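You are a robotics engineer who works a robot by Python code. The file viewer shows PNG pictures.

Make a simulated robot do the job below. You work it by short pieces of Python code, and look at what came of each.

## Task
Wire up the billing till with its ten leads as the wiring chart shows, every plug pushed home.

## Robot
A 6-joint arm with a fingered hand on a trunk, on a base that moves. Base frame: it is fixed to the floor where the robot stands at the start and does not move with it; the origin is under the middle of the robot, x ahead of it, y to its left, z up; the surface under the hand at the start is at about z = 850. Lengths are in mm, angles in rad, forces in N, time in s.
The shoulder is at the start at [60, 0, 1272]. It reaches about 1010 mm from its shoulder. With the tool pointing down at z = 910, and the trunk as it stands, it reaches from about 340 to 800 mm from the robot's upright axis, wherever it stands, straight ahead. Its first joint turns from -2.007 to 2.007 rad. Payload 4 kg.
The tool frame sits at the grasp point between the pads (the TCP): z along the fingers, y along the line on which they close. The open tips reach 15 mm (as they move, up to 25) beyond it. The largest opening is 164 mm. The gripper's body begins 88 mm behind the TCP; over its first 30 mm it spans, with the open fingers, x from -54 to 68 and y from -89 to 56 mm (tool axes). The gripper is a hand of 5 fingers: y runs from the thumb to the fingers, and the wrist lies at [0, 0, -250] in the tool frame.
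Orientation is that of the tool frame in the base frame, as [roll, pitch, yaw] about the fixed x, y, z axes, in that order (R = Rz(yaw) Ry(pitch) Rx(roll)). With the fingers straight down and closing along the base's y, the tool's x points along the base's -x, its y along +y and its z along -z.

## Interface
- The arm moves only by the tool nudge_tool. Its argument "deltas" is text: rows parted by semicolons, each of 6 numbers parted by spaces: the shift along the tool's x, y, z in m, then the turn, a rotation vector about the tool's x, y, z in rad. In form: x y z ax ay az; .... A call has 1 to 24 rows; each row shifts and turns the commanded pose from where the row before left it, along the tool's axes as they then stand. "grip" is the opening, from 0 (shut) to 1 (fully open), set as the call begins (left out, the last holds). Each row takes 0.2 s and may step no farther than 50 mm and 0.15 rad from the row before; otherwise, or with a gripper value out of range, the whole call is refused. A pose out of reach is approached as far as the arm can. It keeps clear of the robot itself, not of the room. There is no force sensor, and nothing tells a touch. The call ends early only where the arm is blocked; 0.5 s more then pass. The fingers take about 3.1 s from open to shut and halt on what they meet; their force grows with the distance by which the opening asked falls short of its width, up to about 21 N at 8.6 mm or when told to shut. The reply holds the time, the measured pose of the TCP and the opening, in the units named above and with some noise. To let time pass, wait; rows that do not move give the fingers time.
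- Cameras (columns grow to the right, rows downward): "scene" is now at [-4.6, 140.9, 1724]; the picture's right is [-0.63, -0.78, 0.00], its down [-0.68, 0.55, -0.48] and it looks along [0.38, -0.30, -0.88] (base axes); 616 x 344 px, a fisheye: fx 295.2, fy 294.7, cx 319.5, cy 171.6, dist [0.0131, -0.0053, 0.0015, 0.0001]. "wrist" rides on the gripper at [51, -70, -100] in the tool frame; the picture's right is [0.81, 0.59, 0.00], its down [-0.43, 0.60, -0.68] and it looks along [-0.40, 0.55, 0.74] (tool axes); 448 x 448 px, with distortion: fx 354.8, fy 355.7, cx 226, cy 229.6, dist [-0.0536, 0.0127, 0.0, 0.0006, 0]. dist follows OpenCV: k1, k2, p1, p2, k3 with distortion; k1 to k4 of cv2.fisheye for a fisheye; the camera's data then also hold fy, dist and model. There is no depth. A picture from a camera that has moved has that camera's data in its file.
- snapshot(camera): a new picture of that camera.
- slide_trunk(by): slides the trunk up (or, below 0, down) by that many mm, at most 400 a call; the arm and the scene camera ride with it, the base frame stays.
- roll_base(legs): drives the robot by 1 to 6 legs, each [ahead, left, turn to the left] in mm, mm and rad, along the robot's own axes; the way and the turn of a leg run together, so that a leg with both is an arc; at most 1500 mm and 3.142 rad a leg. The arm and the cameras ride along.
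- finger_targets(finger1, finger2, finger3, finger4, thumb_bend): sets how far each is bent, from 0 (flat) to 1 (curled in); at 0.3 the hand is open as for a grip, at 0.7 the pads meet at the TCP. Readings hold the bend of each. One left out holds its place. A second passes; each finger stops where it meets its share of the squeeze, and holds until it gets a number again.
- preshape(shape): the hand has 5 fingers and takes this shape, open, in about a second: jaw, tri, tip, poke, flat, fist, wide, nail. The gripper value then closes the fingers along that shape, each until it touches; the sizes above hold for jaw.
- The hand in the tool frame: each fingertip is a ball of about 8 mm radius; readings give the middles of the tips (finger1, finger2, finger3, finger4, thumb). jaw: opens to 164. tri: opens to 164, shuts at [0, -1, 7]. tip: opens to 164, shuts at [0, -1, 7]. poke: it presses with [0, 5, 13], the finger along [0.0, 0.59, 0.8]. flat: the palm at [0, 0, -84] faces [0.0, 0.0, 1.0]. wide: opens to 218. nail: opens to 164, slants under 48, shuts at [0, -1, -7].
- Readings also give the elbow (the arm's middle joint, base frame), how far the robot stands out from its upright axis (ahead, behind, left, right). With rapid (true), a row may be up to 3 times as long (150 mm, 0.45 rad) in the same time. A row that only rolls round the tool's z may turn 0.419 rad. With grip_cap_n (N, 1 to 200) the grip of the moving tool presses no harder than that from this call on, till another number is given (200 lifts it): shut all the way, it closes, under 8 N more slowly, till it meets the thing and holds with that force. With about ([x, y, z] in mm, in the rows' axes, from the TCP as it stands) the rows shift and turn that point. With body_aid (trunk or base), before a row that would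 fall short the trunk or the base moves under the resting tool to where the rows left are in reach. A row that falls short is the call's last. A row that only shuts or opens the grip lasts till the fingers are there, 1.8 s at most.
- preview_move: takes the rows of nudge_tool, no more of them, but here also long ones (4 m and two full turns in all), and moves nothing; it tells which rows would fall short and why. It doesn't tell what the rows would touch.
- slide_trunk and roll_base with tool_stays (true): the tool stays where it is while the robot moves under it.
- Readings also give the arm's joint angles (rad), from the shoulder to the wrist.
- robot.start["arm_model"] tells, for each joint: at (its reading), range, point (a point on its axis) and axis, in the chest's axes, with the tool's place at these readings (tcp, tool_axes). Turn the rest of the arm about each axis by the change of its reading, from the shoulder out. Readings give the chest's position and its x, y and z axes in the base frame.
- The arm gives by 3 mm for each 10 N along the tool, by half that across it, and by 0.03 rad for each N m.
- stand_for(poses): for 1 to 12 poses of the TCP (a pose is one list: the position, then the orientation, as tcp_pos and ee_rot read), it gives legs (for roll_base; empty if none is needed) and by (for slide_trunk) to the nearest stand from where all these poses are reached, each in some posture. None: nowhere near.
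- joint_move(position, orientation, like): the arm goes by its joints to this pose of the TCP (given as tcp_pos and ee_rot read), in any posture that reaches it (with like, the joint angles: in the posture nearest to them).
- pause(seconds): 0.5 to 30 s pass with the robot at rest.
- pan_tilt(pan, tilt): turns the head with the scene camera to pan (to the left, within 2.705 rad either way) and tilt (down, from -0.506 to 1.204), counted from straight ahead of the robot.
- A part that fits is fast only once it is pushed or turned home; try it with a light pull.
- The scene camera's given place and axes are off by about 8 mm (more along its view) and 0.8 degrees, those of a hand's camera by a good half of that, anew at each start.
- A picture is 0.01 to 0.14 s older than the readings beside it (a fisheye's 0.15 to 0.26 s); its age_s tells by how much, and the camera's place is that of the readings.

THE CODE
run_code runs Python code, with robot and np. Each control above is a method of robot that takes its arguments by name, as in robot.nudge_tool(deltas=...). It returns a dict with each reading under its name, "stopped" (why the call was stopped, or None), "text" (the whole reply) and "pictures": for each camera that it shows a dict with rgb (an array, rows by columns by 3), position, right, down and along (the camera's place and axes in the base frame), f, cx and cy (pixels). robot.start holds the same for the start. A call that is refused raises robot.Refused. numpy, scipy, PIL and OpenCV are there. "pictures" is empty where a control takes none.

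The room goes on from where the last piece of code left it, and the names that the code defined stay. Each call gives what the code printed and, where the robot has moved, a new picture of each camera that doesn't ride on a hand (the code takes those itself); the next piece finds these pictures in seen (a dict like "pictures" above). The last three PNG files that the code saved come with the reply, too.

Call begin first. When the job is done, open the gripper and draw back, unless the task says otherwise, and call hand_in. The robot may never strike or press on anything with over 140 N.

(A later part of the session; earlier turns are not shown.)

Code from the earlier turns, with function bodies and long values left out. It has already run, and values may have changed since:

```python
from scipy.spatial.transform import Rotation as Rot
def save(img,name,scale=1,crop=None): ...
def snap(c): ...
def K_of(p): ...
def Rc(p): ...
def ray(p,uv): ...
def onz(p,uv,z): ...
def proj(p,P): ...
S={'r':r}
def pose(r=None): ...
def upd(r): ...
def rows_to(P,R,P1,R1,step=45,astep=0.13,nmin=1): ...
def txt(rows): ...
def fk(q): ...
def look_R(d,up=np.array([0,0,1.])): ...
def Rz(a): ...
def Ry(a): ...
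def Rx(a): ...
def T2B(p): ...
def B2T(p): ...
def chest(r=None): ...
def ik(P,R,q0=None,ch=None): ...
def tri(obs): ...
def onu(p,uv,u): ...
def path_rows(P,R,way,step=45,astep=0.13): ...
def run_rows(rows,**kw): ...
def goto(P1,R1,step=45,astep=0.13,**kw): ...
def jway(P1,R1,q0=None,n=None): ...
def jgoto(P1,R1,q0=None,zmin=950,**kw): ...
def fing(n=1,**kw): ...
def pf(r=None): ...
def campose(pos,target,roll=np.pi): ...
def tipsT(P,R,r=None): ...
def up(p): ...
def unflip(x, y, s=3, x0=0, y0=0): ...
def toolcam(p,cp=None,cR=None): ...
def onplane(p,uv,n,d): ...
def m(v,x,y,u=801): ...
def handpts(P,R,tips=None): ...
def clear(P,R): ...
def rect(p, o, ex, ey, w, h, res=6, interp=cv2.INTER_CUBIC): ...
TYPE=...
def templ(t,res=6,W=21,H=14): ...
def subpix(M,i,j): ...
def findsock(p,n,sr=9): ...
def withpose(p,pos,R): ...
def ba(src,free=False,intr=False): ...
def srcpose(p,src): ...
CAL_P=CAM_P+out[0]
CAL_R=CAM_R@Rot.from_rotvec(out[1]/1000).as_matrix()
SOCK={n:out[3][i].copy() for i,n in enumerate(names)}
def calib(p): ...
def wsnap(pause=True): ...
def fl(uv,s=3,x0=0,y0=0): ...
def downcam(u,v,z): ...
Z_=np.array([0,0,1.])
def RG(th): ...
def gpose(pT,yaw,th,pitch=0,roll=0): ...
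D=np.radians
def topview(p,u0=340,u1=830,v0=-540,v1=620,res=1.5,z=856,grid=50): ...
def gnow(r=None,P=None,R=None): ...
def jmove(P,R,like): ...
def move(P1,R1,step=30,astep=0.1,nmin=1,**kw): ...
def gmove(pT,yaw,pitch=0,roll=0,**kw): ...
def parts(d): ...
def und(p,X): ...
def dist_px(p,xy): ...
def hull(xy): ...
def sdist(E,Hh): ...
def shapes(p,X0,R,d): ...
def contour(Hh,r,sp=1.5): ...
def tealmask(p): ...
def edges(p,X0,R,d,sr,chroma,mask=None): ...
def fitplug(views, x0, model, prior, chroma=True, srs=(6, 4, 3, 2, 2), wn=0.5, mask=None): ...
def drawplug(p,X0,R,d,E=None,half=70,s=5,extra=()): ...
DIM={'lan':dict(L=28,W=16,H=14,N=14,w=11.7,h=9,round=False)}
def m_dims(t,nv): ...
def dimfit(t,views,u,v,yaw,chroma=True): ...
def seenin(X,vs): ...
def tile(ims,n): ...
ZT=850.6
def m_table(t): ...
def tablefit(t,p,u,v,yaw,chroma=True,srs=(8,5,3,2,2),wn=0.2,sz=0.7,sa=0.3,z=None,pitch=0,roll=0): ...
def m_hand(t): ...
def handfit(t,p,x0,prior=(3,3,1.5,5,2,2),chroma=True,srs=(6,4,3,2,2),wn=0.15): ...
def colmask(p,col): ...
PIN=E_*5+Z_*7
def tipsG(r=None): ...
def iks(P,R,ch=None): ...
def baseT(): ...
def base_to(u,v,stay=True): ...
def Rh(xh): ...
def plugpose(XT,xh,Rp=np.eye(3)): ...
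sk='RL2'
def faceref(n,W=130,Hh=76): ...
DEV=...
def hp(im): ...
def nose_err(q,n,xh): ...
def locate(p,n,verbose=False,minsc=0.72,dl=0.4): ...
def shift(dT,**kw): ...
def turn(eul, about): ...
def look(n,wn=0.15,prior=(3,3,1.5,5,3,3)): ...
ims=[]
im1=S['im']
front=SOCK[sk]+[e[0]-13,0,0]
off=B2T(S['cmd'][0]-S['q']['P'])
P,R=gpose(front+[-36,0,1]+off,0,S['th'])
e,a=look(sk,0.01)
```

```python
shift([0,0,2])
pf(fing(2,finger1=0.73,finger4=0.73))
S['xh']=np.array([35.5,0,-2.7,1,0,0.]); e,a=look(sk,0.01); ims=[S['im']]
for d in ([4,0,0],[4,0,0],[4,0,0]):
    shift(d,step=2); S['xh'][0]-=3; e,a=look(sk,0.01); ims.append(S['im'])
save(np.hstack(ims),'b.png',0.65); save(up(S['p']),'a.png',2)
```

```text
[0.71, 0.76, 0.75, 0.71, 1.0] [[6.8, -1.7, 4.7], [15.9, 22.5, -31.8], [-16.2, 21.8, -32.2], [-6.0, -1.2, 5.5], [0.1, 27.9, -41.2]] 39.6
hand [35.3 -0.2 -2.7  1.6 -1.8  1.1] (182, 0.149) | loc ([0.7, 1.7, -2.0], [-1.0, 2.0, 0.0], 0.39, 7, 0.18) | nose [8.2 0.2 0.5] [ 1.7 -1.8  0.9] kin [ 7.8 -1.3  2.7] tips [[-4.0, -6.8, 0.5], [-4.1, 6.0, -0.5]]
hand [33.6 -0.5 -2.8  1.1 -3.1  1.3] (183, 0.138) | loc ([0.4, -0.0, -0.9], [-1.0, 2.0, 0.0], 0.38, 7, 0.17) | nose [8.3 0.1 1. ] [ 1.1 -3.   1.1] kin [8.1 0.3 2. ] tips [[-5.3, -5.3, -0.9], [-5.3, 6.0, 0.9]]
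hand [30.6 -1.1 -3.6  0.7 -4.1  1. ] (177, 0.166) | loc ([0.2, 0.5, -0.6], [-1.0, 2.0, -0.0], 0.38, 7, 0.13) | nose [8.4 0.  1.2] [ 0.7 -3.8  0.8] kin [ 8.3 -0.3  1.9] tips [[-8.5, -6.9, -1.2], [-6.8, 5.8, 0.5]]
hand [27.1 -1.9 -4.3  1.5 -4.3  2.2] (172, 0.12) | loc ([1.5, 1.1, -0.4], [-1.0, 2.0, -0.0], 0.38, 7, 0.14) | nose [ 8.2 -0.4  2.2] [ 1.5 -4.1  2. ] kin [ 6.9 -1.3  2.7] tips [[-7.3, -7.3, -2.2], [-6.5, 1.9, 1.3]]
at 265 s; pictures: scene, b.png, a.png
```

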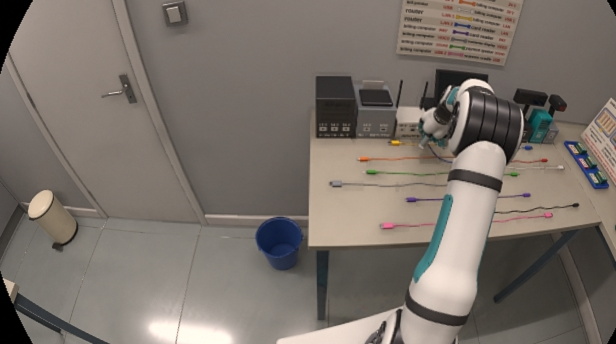

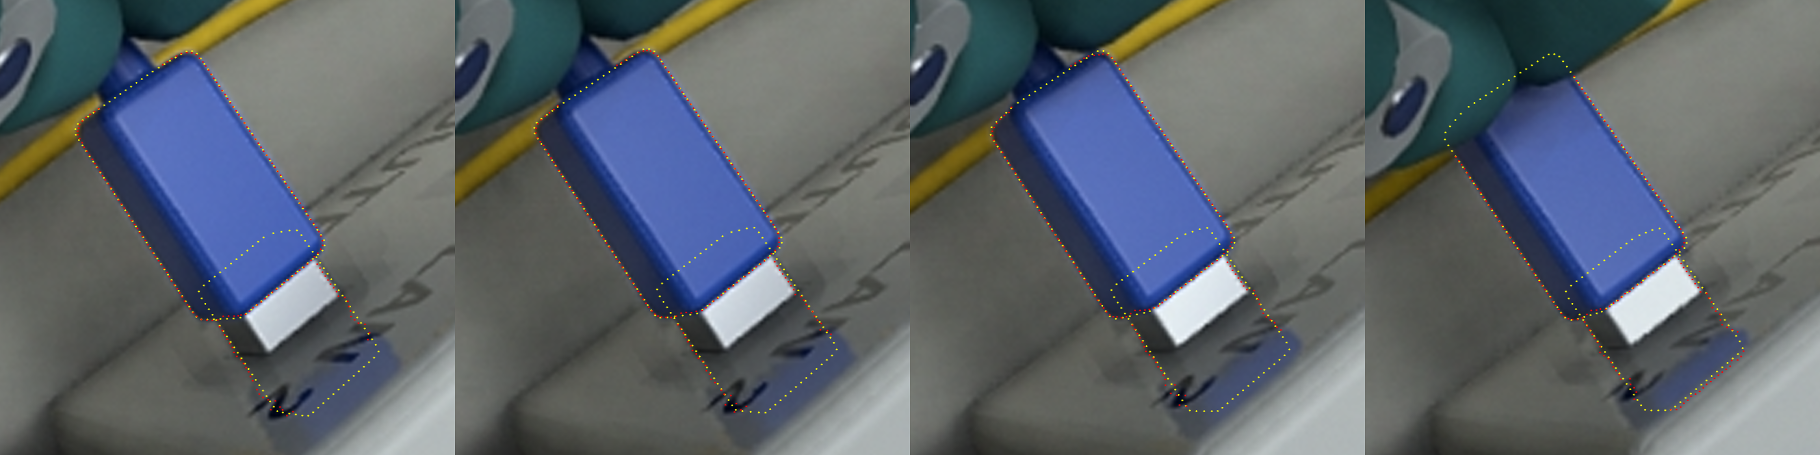

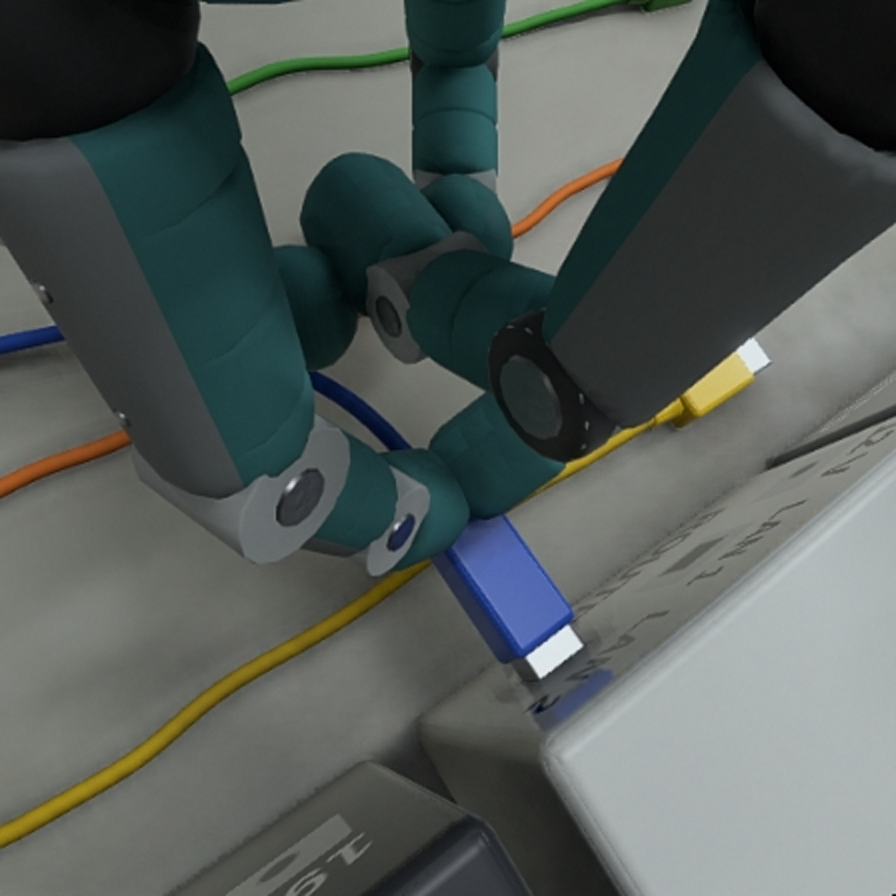

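```python
shift([-4,0,0],step=3)
pf(fing(2,finger1=0.63,finger4=0.63))
shift([-8,0,-4.5],step=4)
S['xh']=np.array([36,0,1.5,1,0,0.]); e,a=look(sk,0.01)
pf(fing(2,finger1=0.70,finger4=0.70))
e,a=look(sk,0.01); ims=[S['im']]
for d in ([6,0,0],[4,0,0],[4,0,0]):
    shift(d,step=2); S['xh'][0]-=3; e,a=look(sk,0.01); ims.append(S['im'])
save(np.hstack(ims),'b.png',0.65); save(up(S['p']),'a.png',2)
```

```text
[0.63, 0.76, 0.75, 0.63, 1.0] [[22.0, -7.4, 6.9], [15.9, 22.5, -31.8], [-16.2, 21.8, -32.2], [-21.5, -7.7, 6.8], [0.1, 27.7, -40.2]] 47.5
hand [36.9  2.  -0.1  5.4 -2.5  0.4] (110, 0.22) | loc ([1.1, 1.2, 0.2], [-1.0, 2.0, 0.0], 0.39, 7, 0.15) | nose [ 8.7  4.1 -0.4] [ 5.4 -2.5  0.1] kin [ 7.9  3.1 -0.4] tips [[2.1, -22.0, 1.2], [2.3, 21.5, 1.4]]
[0.69, 0.76, 0.75, 0.69, 1.0] [[8.6, -3.3, 7.3], [15.9, 22.5, -31.8], [-16.2, 21.8, -32.2], [-8.9, -3.3, 7.8], [-0.2, 27.9, -40.5]] 42.6
hand [36.4 -0.9  0.6  0.9 -1.3  1.2] (186, 0.161) | loc ([1.1, 1.3, -0.0], [-1.0, 1.0, -0.0], 0.39, 7, 0.16) | nose [8.3 0.4 0.1] [ 0.9 -1.3  0.9] kin [ 7.3 -0.7  0.2] tips [[-1.4, -8.6, -1.1], [-1.1, 8.9, -1.5]]
hand [32.2 -0.8  1.   1.1 -2.9  1.3] (178, 0.143) | loc ([1.1, 0.8, -1.3], [-1.0, 2.0, 0.0], 0.4, 7, 0.16) | nose [8.4 0.2 0.7] [ 1.1 -2.8  1.1] kin [ 7.5 -0.5  2.2] tips [[-4.7, -8.9, -2.6], [-3.9, 8.5, -3.0]]
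hand [29.  -0.9  1.3  1.3 -3.1  1.8] (164, 0.135) | loc ([0.9, 0.9, -1.2], [-1.0, 2.0, -0.0], 0.39, 7, 0.16) | nose [ 8.4 -0.1  1.3] [ 1.3 -3.   1.6] kin [ 7.7 -0.9  2.6] tips [[-5.9, -9.1, -3.5], [-6.4, 8.4, -2.0]]
hand [27.5 -0.7  1.5  1.3 -3.2  1.8] (157, 0.135) | loc ([1.2, 1.4, -0.5], [-1.0, 2.0, -0.0], 0.4, 7, 0.13) | nose [ 8.4 -0.   1.1] [ 1.3 -2.7  1.6] kin [ 7.4 -1.3  1.7] tips [[-6.1, -8.8, -2.2], [-6.4, 8.4, -2.0]]
at 279 s; pictures: scene, b.png, a.png
```

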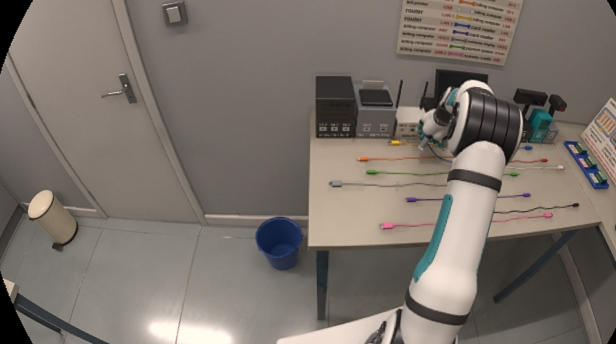

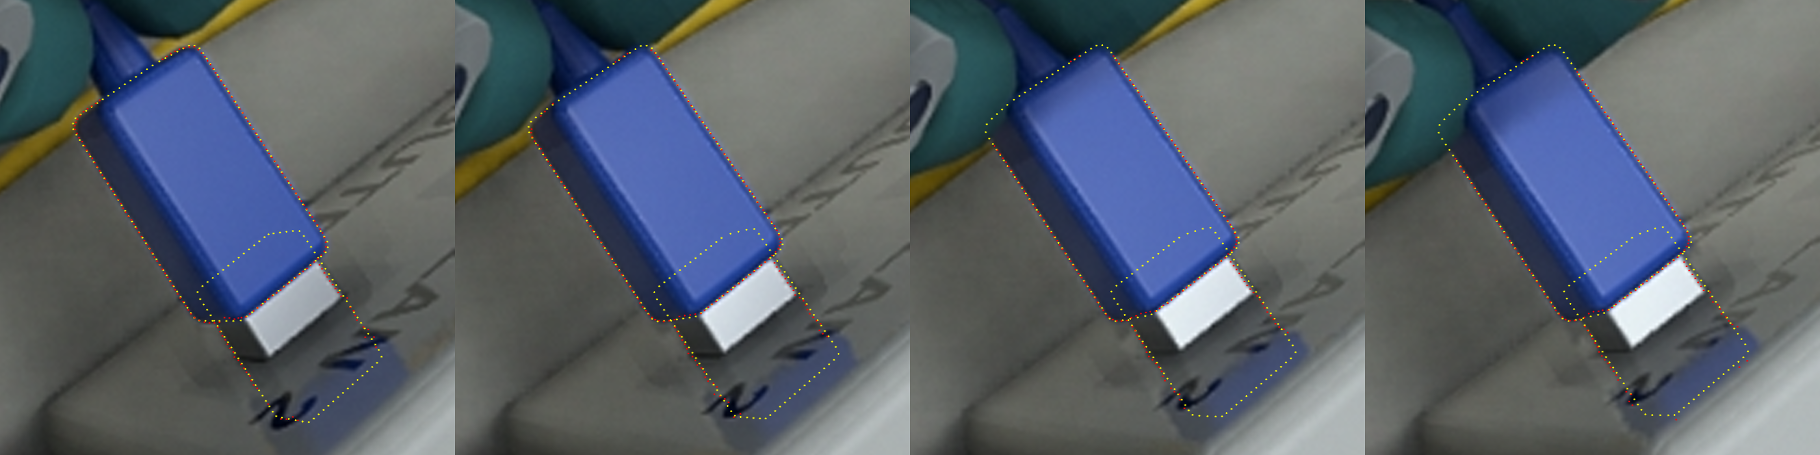

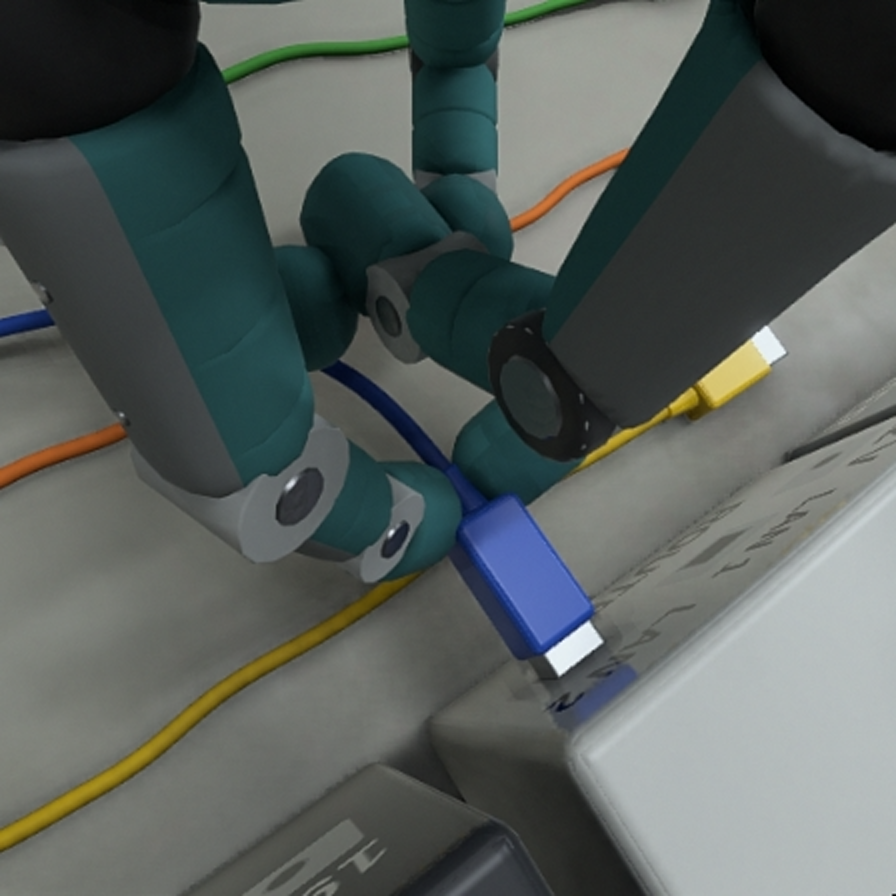

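```python
def lag():
    q=S['q']; P,R=S['cmd']; return B2T((P+R@PIN)-(q['P']+q['R']@PIN)).round(1),(B2T(Rot.from_matrix(R@q['R'].T).as_rotvec())*1000).round(0)
print(lag(),S['r']['joint angles'],S['r']['chest position'],S['r']['robot x, y, heading'])
for d in ([2,0,0],[2,0,0]):
    shift(d,step=2); e,a=look(sk,0.01); print(lag(),S['r']['joint angles'],S['r']['chest position'],S['r']['robot x, y, heading'])
save(S['im'],'b.png')
```

```text
(array([ 4.6, -0.1,  0.2]), array([ 4., -9., -1.])) [0.62, 0.717, 0.0, 1.382, 0.295, 0.607, 2.566] [98.1, 391.9, 1051.8] [98.7, 388.3, -0.0]
hand [26.9 -0.7  1.8  1.3 -4.2  1.6] (171, 0.133) | loc ([1.3, 1.4, -0.3], [-1.0, 2.0, 0.0], 0.39, 7, 0.14) | nose [ 8.5 -0.1  1.3] [ 1.4 -3.5  1.5] kin [ 7.5 -1.4  1.8] tips [[-6.9, -9.0, -2.6], [-6.4, 8.4, -2.0]]
(array([ 6. , -0. ,  0.5]), array([  2., -11.,  -0.])) [0.62, 0.724, 0.0, 1.374, 0.293, 0.614, 2.567] [97.7, 391.5, 1050.3] [98.7, 388.3, -0.0]
hand [24.9 -1.1  1.4  1.2 -4.6  1.8] (171, 0.13) | loc ([0.5, 0.4, -0.5], [-1.0, 2.0, 0.0], 0.38, 7, 0.13) | nose [ 8.6 -0.1  1.5] [ 1.3 -4.   1.6] kin [ 8.3 -0.4  2.1] tips [[-8.2, -9.0, -3.0], [-7.6, 9.1, -3.9]]
(array([ 5.9, -0.5,  0. ]), array([  2., -11.,  -0.])) [0.618, 0.728, 0.0, 1.365, 0.29, 0.618, 2.573] [97.6, 391.6, 1050.3] [98.8, 388.3, -0.0]
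at 281 s; pictures: scene, b.png
```

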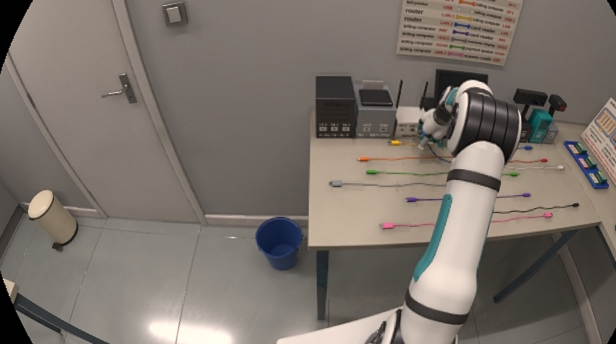

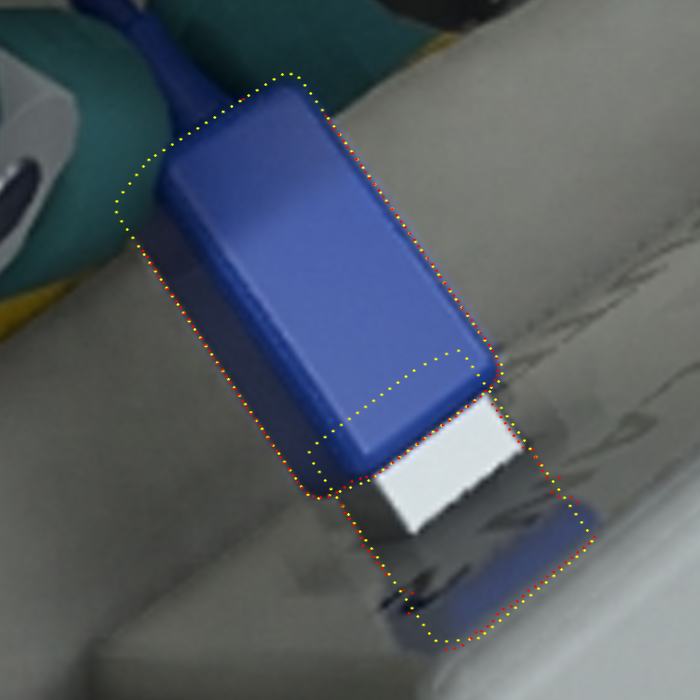

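```python
ims=[]
for d in ([0,0,1.5],[0,0,1.5],[0,0,1.5]):
    shift(d,step=2); e,a=look(sk,0.01); print(lag()); ims.append(S['im'])
    if e[0]>10: break
save(np.hstack(ims),'b.png',0.8)
```

```text
hand [24.5 -1.2  0.3 -0.7 -2.8  2.1] (159, 0.129) | loc ([1.5, 1.3, -0.5], [-1.0, 1.0, -0.0], 0.38, 7, 0.16) | nose [ 9.9 -0.4  1.7] [-0.6 -2.3  1.9] kin [ 8.5 -1.5  2.3] tips [[-8.6, -9.2, -4.3], [-8.0, 10.1, -3.3]]
(array([ 4.2, -0.8, -0.1]), array([ 3., -9., -0.]))
hand [26.1 -1.2 -0.4 -1.  -1.4  1.9] (134, 0.13) | loc ([0.8, 0.3, -0.2], [-1.0, 2.0, 0.0], 0.38, 7, 0.14) | nose [12.8 -0.4  1.3] [-1.  -1.   1.8] kin [12.2 -0.5  1.6] tips [[-6.2, -9.4, -3.3], [-6.0, 11.3, -3.3]]
(array([ 2.9, -0.9,  0.8]), array([ 3., -7.,  0.]))
at 284 s; pictures: scene, b.png
```

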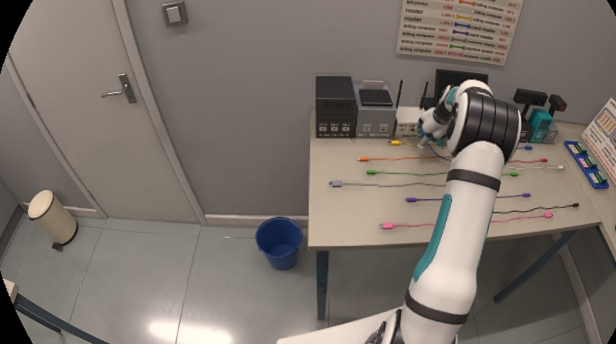

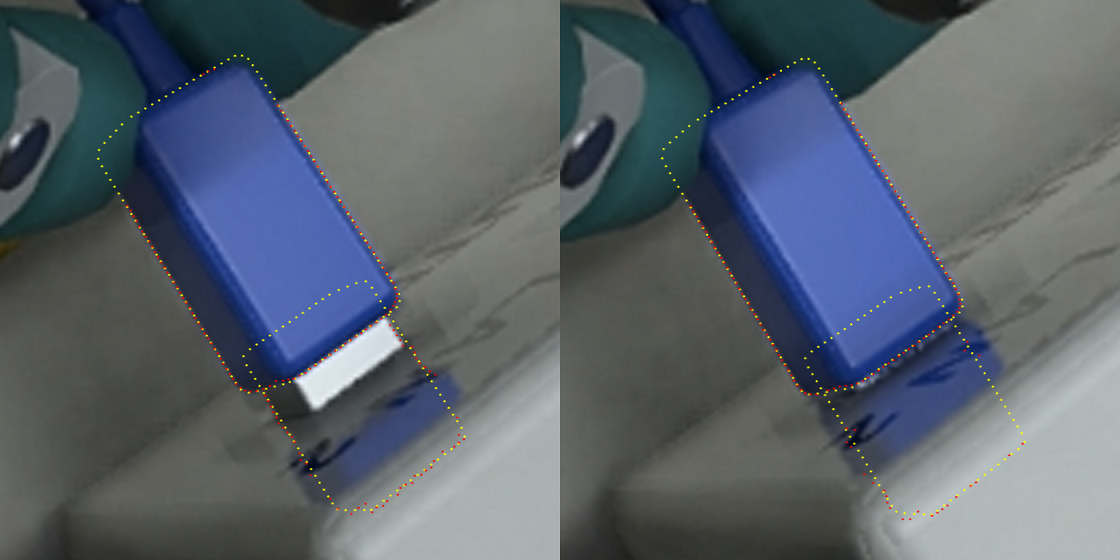

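```python
ims=[]
for d in ([2,0.5,0.8],[2,0,0.8]):
    shift(d,step=2); e,a=look(sk,0.001); print(lag()); ims.append(S['im'])
shift([-7,0,-2],step=3)
pf(fing(2,finger1=0.62,finger4=0.62))
shift([-12,0,4],step=4); S['xh']=np.array([42,-1,-3,0,0,0.]); e,a=look(sk,0.001); ims.append(S['im'])
save(np.hstack(ims),'b.png',0.8)
```

```text
hand [25.5 -0.9 -1.3 -0.8 -0.5  1.3] (124, 0.121) | loc ([0.4, 1.2, -0.0], [-1.0, 2.0, -0.0], 0.4, 7, 0.15) | nose [12.9 -0.3  1.1] [-0.7  0.   1.2] kin [12.7 -1.4  1.2] tips [[-7.2, -8.6, -3.3], [-6.1, 11.1, -3.4]]
(array([ 4.2, -0.1,  0.7]), array([ 2., -9., -1.]))
hand [24.7 -0.9 -1.8 -0.4 -0.4  1.1] (120, 0.137) | loc ([0.7, 0.7, -1.1], [-0.0, 0.0, -1.0], 0.38, 5, 0.09) | nose [13.1 -0.   0.6] [-0.4  0.1  1. ] kin [12.3 -0.6  1.7] tips [[-7.2, -8.6, -3.3], [-7.1, 9.9, -3.8]]
(array([ 5.1, -0.3,  1.4]), array([ 1., -9., -1.]))
[0.62, 0.76, 0.75, 0.62, 1.0] [[23.3, -6.5, 6.7], [15.9, 22.5, -31.8], [-16.2, 21.8, -32.2], [-23.5, -7.2, 6.4], [-0.3, 28.0, -39.6]] 48.0
hand [42.4 -2.  -3.2 -0.1 -0.8  2.2] (107, 0.195) | loc ([0.7, 1.0, -1.0], [-1.0, 2.0, -0.0], 0.4, 7, 0.13) | nose [17.7 -0.7  2.2] [-0.1 -0.7  1.9] kin [17.1 -1.6  3.4] tips [[1.2, -23.3, 1.0], [1.7, 23.5, 1.6]]
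at 291 s; pictures: scene, b.png
```

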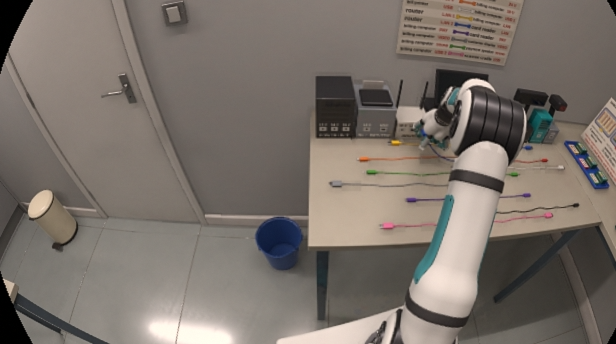

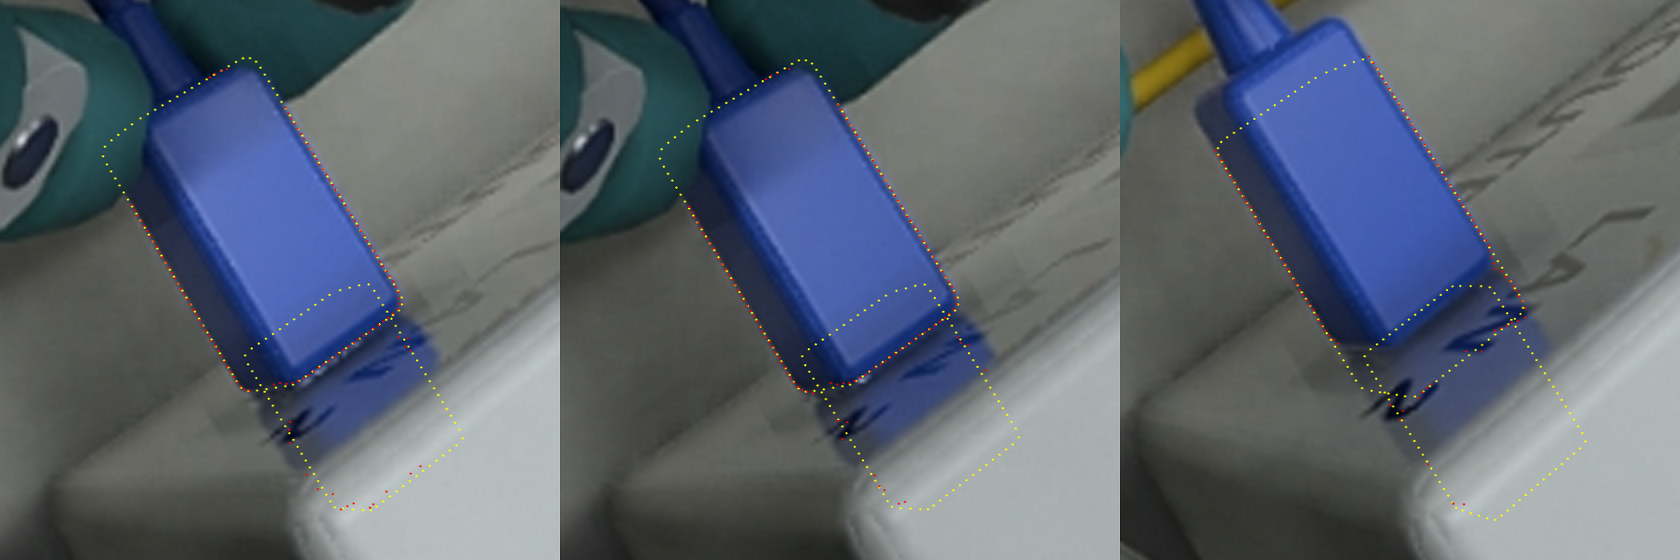

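```python
S['xh']=np.array([37.5,-1,-3,0,0,0.]); e,a=look(sk,0.001); p=S['p']
save(up(p),'a.png',2.5)
shift([-10,0,70],step=15)
upd(robot.pan_tilt(pan=-0.6,tilt=0.85))
```

```text
hand [37.8 -1.5 -4.4  0.4  0.1  0.8] (167, 0.149) | loc ([0.7, 1.0, -1.0], [-1.0, 2.0, -0.0], 0.4, 7, 0.14) | nose [13.1 -0.1  0.8] [0.4 0.2 0.6] kin [12.6 -0.9  2. ] tips [[1.2, -23.3, 1.0], [1.7, 23.5, 1.6]]
at 294 s; pictures: scene, a.png
```

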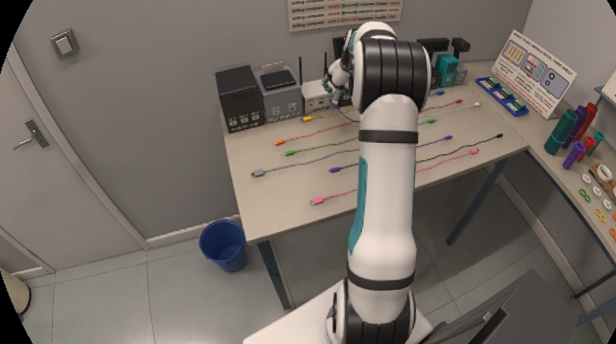

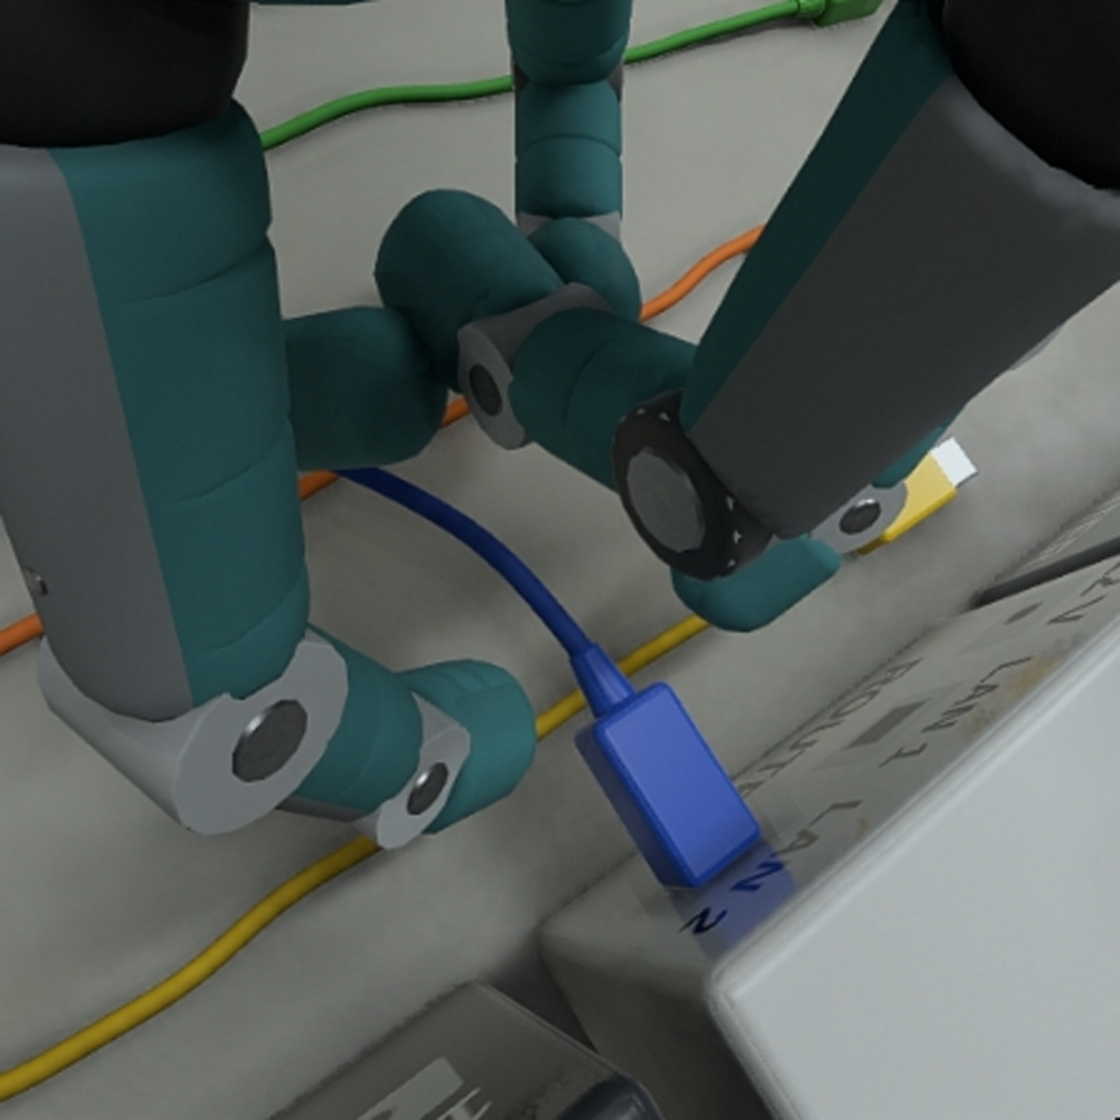

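```python
tc=toolcam(p,CAL_P,CAL_R)
def joint(azd,x,y,s,hw):
    e=np.array([np.cos(D(azd)),np.sin(D(azd)),0]); n=np.array([-e[1],e[0],0]); n*=np.sign(n@CAL_P)
    X=onplane(tc,unflip(x,y,s),n,hw); return round(X@e,1),round(X[2],1),round(np.linalg.norm(X-CAL_P))
print('thumb PIP',joint(270,665,498,2.5,11.5),'DIP',joint(270,484,388,2.5,10))
print('f1 PIP',joint(-18,268,740,2.5,11.5),'DIP',joint(-18,426,788,2.5,10),'f4 DIP',joint(198,860,517,2.5,10))
print('claw DIP',joint(198,1120,500,3,10),joint(-18,183,393,1.3,10),'PIP',joint(-18,12,460,1.3,11.5))
print('f1 closed on LAN', joint(-18,358,648,2.5,11.5),joint(-18,478,712,2.5,10))
```

```text
thumb PIP (np.float64(26.5), np.float64(-46.1), 80) DIP (np.float64(-6.3), np.float64(-37.5), 106)
f1 PIP (np.float64(56.7), np.float64(-46.5), 67) DIP (np.float64(43.2), np.float64(-16.4), 97) f4 DIP (np.float64(38.4), np.float64(-12.2), 132)
claw DIP (np.float64(44.8), np.float64(-28.8), 125) (np.float64(50.0), np.float64(-32.9), 81) PIP (np.float64(72.9), np.float64(-53.1), 60)
f1 closed on LAN (np.float64(47.4), np.float64(-47.1), 69) (np.float64(34.2), np.float64(-19.5), 97)
at 294 s; pictures: none, as the robot has not moved
```

```python
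for t in DIM:
    for k in 'LWH': DIM[t][k]*=1.006
def fsph(azd,pts,n=3):
    e=np.array([np.cos(D(azd)),np.sin(D(azd)),0]); P=np.array([np.r_[e*r+Z_*z,rad] for r,z,rad in pts]); o=[P[0]]
    for a,b in zip(P[:-1],P[1:]): o+=[a+(b-a)*t for t in np.linspace(0,1,n+1)[1:]]
    return np.array(o)
def spheres(rt):
    pin=[(rt,7,8.5),(rt+16.5,-10,9.5),(rt+31,-41,11.5),(40,-92,15)]
    claw=[(27,-32,9),(46,-28,9.5),(72,-50,11.5),(40,-92,15)]
    th=[(-28,-40,9),(-6,-36,9.5),(26,-43,12),(40,-92,16)]
    d={'f1':fsph(-18,pin),'f4':fsph(198,pin),'c2':fsph(54,claw),'c3':fsph(126,claw),'th':fsph(270,th),
       'cam':np.array([[52,-72,-103,22.],[40,-55,-125,15]]),'palm':np.array([[0,0,-125,52.],[0,0,-180,45],[0,0,-250,55]])}
    return d
TOP={'P':1055,'B':990,'R':931,'C':935,'K':936,'D':931,'S':989,'N':936}
BOX={k:(np.array([800.5,DEV[k][0],850]),np.array([960,DEV[k][1],TOP[k]])) for k in DEV}
BOX['scanhead']=(np.array([790,-475,1000]),np.array([880,-420,1080])); BOX['disphead']=(np.array([830,-350,1010]),np.array([880,-195,1095]))
BOX['monitor']=(np.array([870,-100,935]),np.array([950,135,1100])); BOX['tray']=(np.array([600,-680,850]),np.array([810,-570,880]))
BOX['poleN']=(np.array([825,-465,930]),np.array([860,-432,1010])); BOX['poleD']=(np.array([835,-287,930]),np.array([865,-260,1020]))
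DONE=['RL2']
DIM['pay']=dict(L=27.5,W=12,H=8,N=7,w=8.3,h=2.6,round=False); DIM['vid']=dict(L=27.5,W=20,H=10,N=9,w=14,h=4.5,round=False)
def clr(P,R,rt=22,skip=(),table=False,top=3):
    bx=dict(BOX)
    for n in DONE:
        if n in skip: continue
        d=DIM[TYPE[n]]; bx[n]=(SOCK[n]-[28,d['W']/2,d['H']/2],SOCK[n]+[0,d['W']/2,d['H']/2]); bx[n+'c']=(SOCK[n]-[45,2.5,4],SOCK[n]+[-28,2.5,2.5])
    out=[]
    for k,s in spheres(rt).items():
        X=B2T(P+s[:,:3]@R.T)
        for b,(lo,hi) in bx.items():
            dd=np.linalg.norm(np.maximum(np.maximum(lo-X,X-hi),0),axis=1)-s[:,3]; out.append((round(float(dd.min()),1),k,b))
        if table and k not in('f1','f4'): out.append((round(float((X[:,2]-s[:,3]-ZT).min()),1),k,'table'))
    return sorted(out)[:top]
for v in [255,262]:
    print(clr(*gpose([785,v,861],0,S['th']),rt=9.5,table=True),iks(*gpose([785,v,861],0,S['th'])))
for th in [28,33,38]:
    print(th,clr(*gpose(SOCK['P19']+[-17,0,3],0,D(th)),rt=13),clr(*gpose(SOCK['B24']+[-17,0,3],0,D(th)),rt=13),clr(*gpose([600,0,859],0,D(th)),rt=13,table=True,top=1))
print(clr(*gpose(SOCK['RL1']+[-17,0,3],0,D(28)),rt=14),clr(*gpose(SOCK['RL1']+[-25,0,0],0,D(28)),rt=19))
```

```text
[(7.9, 'f1', 'RL2'), (8.4, 'th', 'R'), (8.8, 'f1', 'R')] [array([0.516, 0.751, 0.   , 1.419, 0.256, 0.51 , 2.681])]
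[(8.4, 'th', 'R'), (8.8, 'f1', 'R'), (8.8, 'f4', 'R')] [array([0.505, 0.747, 0.   , 1.427, 0.248, 0.505, 2.697])]
28 [(5.7, 'cam', 'P'), (10.2, 'f1', 'P'), (10.2, 'f4', 'P')] [(10.4, 'f1', 'B'), (10.4, 'f4', 'B'), (10.9, 'th', 'B')] [(10.0, 'c2', 'table')]
33 [(10.1, 'f1', 'P'), (10.1, 'f4', 'P'), (11.5, 'cam', 'P')] [(10.3, 'f1', 'B'), (10.3, 'f4', 'B'), (15.6, 'th', 'B')] [(5.3, 'c2', 'table')]
38 [(10.1, 'f1', 'P'), (10.1, 'f4', 'P'), (16.9, 'f1', 'B')] [(10.3, 'f1', 'B'), (10.3, 'f4', 'B'), (20.2, 'th', 'B')] [(0.5, 'c2', 'table')]
[(2.7, 'f1', 'RL2'), (9.6, 'f1', 'R'), (9.6, 'f4', 'R')] [(-2.2, 'f1', 'RL2'), (3.9, 'f1', 'RL2c'), (16.2, 'f1', 'R')]
at 294 s; pictures: none, as the robot has not moved
```

```python
pf(fing(2,finger1=0.69,finger4=0.69))
gmove([770,260,965],0); gmove([783,260,890],0,step=15); p=wsnap(); print(gnow(P=p['P'],R=p['R']))
gmove([783.5,260,861],0,step=6); p=wsnap(); print(gnow(P=p['P'],R=p['R']),tipsG())
save(up(p),'a.png',2)
```

```text
[0.69, 0.76, 0.75, 0.69, 1.0] [[10.3, -3.2, 7.5], [15.9, 22.5, -31.8], [-16.2, 21.8, -32.2], [-9.7, -3.1, 6.3], [0.2, 27.8, -41.3]] 42.8
(array([782.248, 260.033, 890.156]), array([ 0.054,  0.07 , -0.008]))
(array([783.632, 260.824, 862.088]), array([ 0.072,  0.027, -0.082])) [[-2.376 -8.5    0.209]
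 [-1.554  9.3   -0.486]]
at 301 s; pictures: scene, a.png
```

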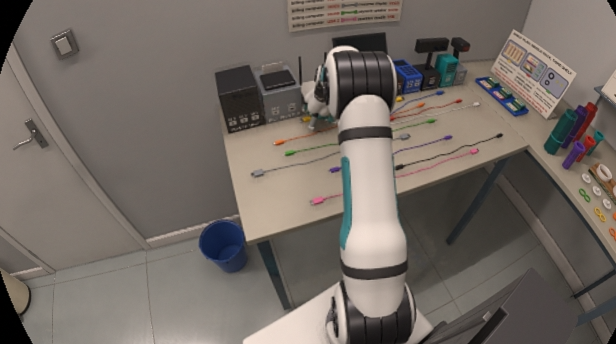

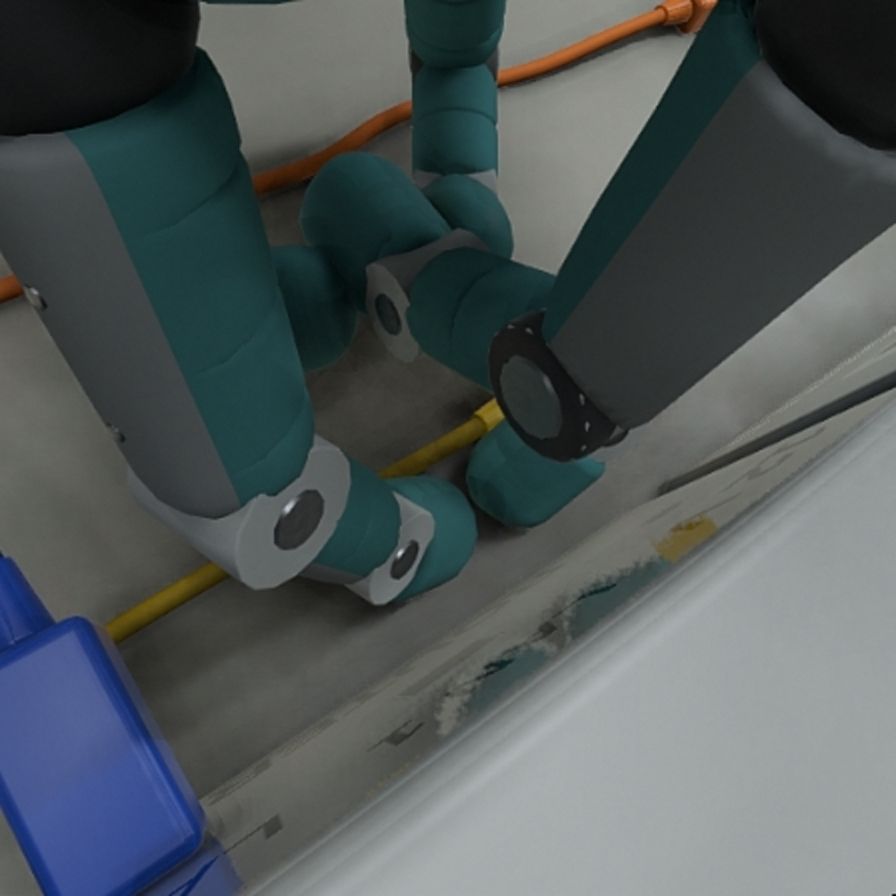

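```python
gmove([783,258,859],0,step=4); gmove([715,256,859],0,step=5)
gmove([722,256,859.5],0,step=5); gmove([715,270,920],0,step=15); pf(fing(1,finger1=0.6,finger4=0.6)); p=wsnap()
def tv(p,u,v,half=70,res=5,z=856): return topview(p,u-half,u+half,v-half,v+half,res,z,10 if half<=80 else 20)
save(tv(p,730,270,90,5),'a.png')
```

```text
[0.61, 0.76, 0.75, 0.61, 1.0] [[25.8, -8.6, 6.4], [15.9, 22.5, -31.8], [-16.2, 21.8, -32.2], [-23.6, -8.4, 6.2], [-0.6, 27.4, -41.0]] 49.2
at 309 s; pictures: scene, a.png
```

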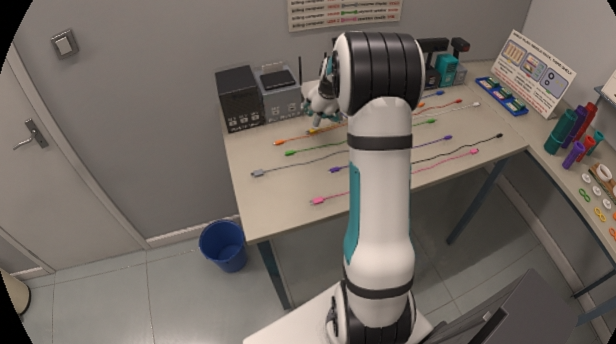

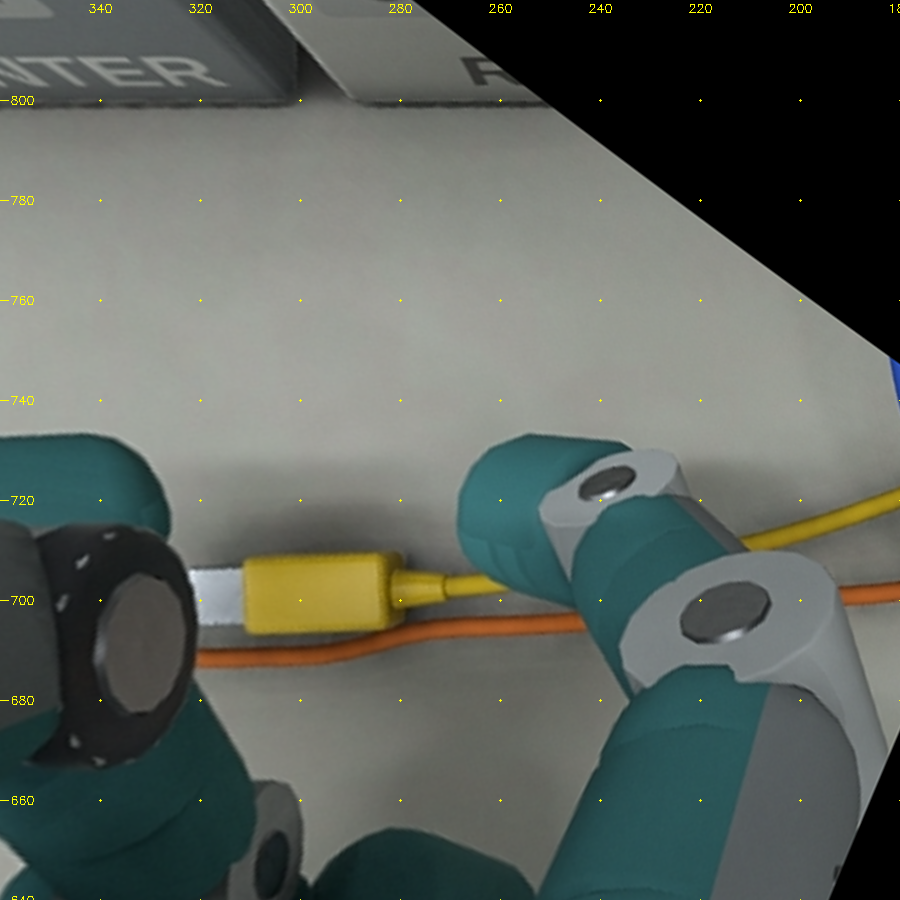

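```python
def rake(u0,v0,u1,v1,yaw=0,zup=905):
    if abs(S['r']['bend'][0]-0.69)>0.015: fing(2,finger1=0.69,finger4=0.69)
    gmove([u0,v0,zup],yaw); gmove([u0,v0,868],yaw,step=12); gmove([u0,v0,859],yaw,step=4); gmove([u1,v1,859],yaw,step=6)
    d=np.array([u0-u1,v0-v1]); d=d/np.linalg.norm(d)*5; gmove([u1+d[0],v1+d[1],860],yaw); gmove([u1+d[0],v1+d[1],zup],yaw,step=15)
print(iks(*gpose([706,350,861],D(20),S['th'])))
rake(704,350,664,350,D(20))
fing(1,finger1=0.6,finger4=0.6)
gmove([701,275,925],D(55)); gmove([701,275,915],D(90)); print(S['r']['joint angles']); p=wsnap()
save(tv(p,700,300,90,5),'a.png')
```

```text
[array([0.458, 0.555, 0.   , 1.757, 0.578, 0.473, 2.113]), array([ 0.458,  0.555,  0.   ,  1.757, -2.564, -0.473, -1.029])]
[0.646, 0.885, 0.0, 1.045, 0.464, 1.407, 1.089]
at 325 s; pictures: scene, a.png
```

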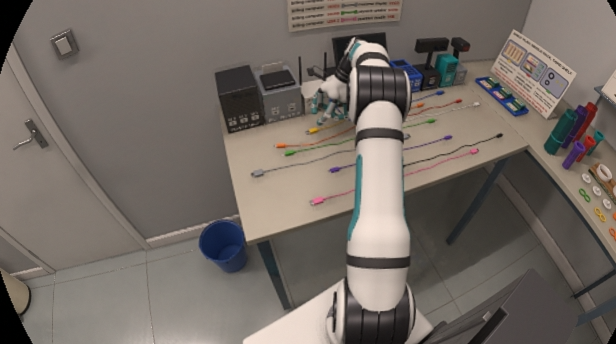

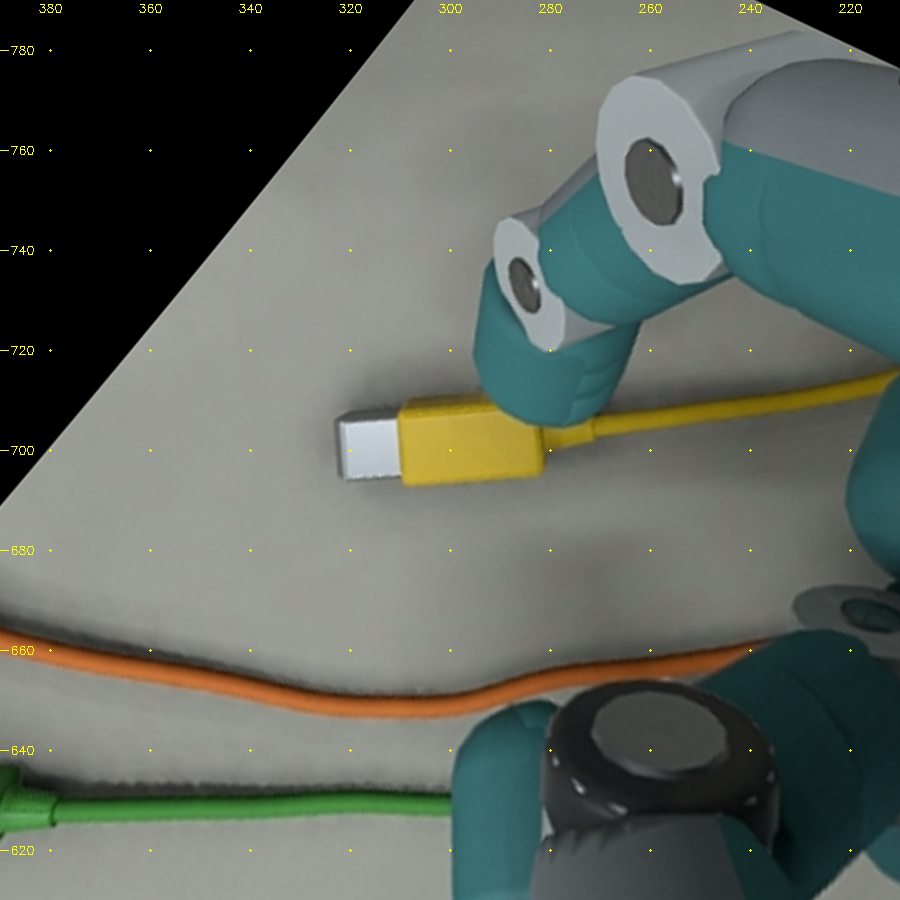

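```python
def check(P1,R1,minclr=-3,skip=()):
    P,R=S['cmd']; q=np.array(S['r']['joint angles']); dv=Rot.from_matrix(R.T@R1).as_rotvec()
    n=max(1,int(np.linalg.norm(P1-P)/25),int(np.linalg.norm(dv)/0.12)); rt=np.hypot(*S['r']['fingertips'][0][:2])
    for t in np.linspace(0,1,n+1)[1:]:
        Pt=P+(P1-P)*t; Rt=R@Rot.from_rotvec(dv*t).as_matrix(); q2,e=ik(Pt,Rt,q)
        assert e<1e-3 and np.abs(q2-q).max()<0.9 and abs(q2[5])<1.405 and abs(q2[6])<2.99 and q2[3]>0.15,('reach',t,q2,e); q=q2
        c=clr(Pt,Rt,rt,skip,top=1)[0]; assert c[0]>minclr,('clearance',t,c)
def move(P1,R1,step=30,astep=0.1,nmin=1,minclr=-3,**kw):
    P1=np.array(P1,float); check(P1,R1,minclr,S.get('skip',()))
    P,R=S['cmd']; r=run_rows(rows_to(P,R,P1,R1,step,astep,nmin),**kw)
    if r['stopped']: S['cmd']=pose(); raise RuntimeError('stopped')
    S['cmd']=(P1,R1.copy()); return r
def bend_for(r): return float(np.round(0.63-(r-22.5)/195,3))
def setgap(b):
    for i in range(4):
        fing(1,finger1=b,finger4=b)
        if abs(S['r']['bend'][0]-b)<0.012 and abs(S['r']['bend'][3]-b)<0.012: break
def pick(t,u,v,yawd,back=21,chroma=True,gapx=4.5,dz=9.4,hover=884,close=True):
    S['chroma']=chroma; d=DIM[t]; yaw=D(yawd); fw=np.array([np.cos(yaw),np.sin(yaw),0])
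    gmove(np.array([u,v,hover])-(back+6)*fw+np.array([fw[1],-fw[0],0])*4,yaw,step=15); setgap(0.6)
    p=wsnap(); x,im0,st=tablefit(t,p,u,v,yawd,chroma,wn=0.1); print('table',x.round(1),st)
    assert st[0]>70 and st[1]<0.23 and np.hypot(x[0]-u,x[1]-v)<7,(save(im0,'b.png'),'fit')
    setgap(bend_for((d['W']/2+8+gapx)/0.951))
    yaw=D(x[3]); fw=np.array([np.cos(yaw),np.sin(yaw),0]); pin=np.array([x[0],x[1],0])-back*fw
    gmove(pin+[0,0,873],yaw,step=10); p=wsnap()
    xh,im1,st=handfit(t,p,[back,0,ZT+d['H']/2-873,0,0,0],(3,3,0.7,4,.2,.2),chroma,wn=0.1); print('low',xh.round(1),st)
    pin=pin+Rz(yaw)@np.array([xh[0]-back,xh[1],0]); yaw+=D(xh[3]); z=873+xh[2]-d['H']/2+dz
    z=0.5*(z+ZT+dz); gmove(pin+[0,0,z],yaw,step=5); p=wsnap()
    xh,im2,st=handfit(t,p,[back,0,d['H']/2-dz,0,0,0],(3,3,2,4,.2,.2),chroma,wn=0.1); print('down',round(z,1),xh.round(1),st,tipsG().round(1).tolist())
    S['xh']=xh; S['t']=t
    if not close: save(np.hstack([im0,im1,im2]),'b.png',0.7); return
    fing(2,finger1=0.73,finger4=0.73); p=wsnap()
    xh,im3,st=handfit(t,p,xh+[-1,0,-1,0,0,0],(3,3,1.5,5,1,2),chroma,wn=0.1); print('shut',xh.round(1),st,tipsG().round(1).tolist())
    shift([0,0,8],step=4); shift([0,0,32],step=10); p=wsnap()
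    xh,im4,st=handfit(t,p,xh+[-1,0,-1,0,0,0],(3,3,1.5,5,3,3),chroma,wn=0.1); print('up',xh.round(1),st,tipsG().round(1).tolist())
    S['xh']=xh; S['p']=p; save(np.hstack([im0,im2,im3,im4]),'b.png',0.62)
upd(robot.slide_trunk(by=80,tool_stays=True)); print(S['r']['joint angles'],gnow())
pick('lan',701.5,310,94)
```

```text
[0.646, 0.977, 0.0, 1.079, 0.478, 1.295, 1.033] (array([700.87 , 278.314, 913.258]), array([87.536,  0.063, -0.229]))
table [701.1 308.9 856.7  94.5  -0.    0.1] (164, 0.143)
low [ 18.    1.9 -15.5   2.7   0.   -0. ] (159, 0.157)
down 860.3 [21.3 -1.6 -2.3  0.2  0.   0. ] (201, 0.155) [[1.5, -21.2, 0.7], [0.7, 21.0, 1.5]]
shut [21.4 -1.9 -4.1  1.2  0.2  1.8] (134, 0.127) [[1.1, -15.8, -1.4], [-0.3, 12.0, -1.2]]
up [19.2 -4.5 -7.1 -5.5  1.8  7.1] (148, 0.119) [[-2.8, -14.8, -5.0], [-2.1, 12.5, -2.5]]
at 339 s; pictures: scene, b.png
```

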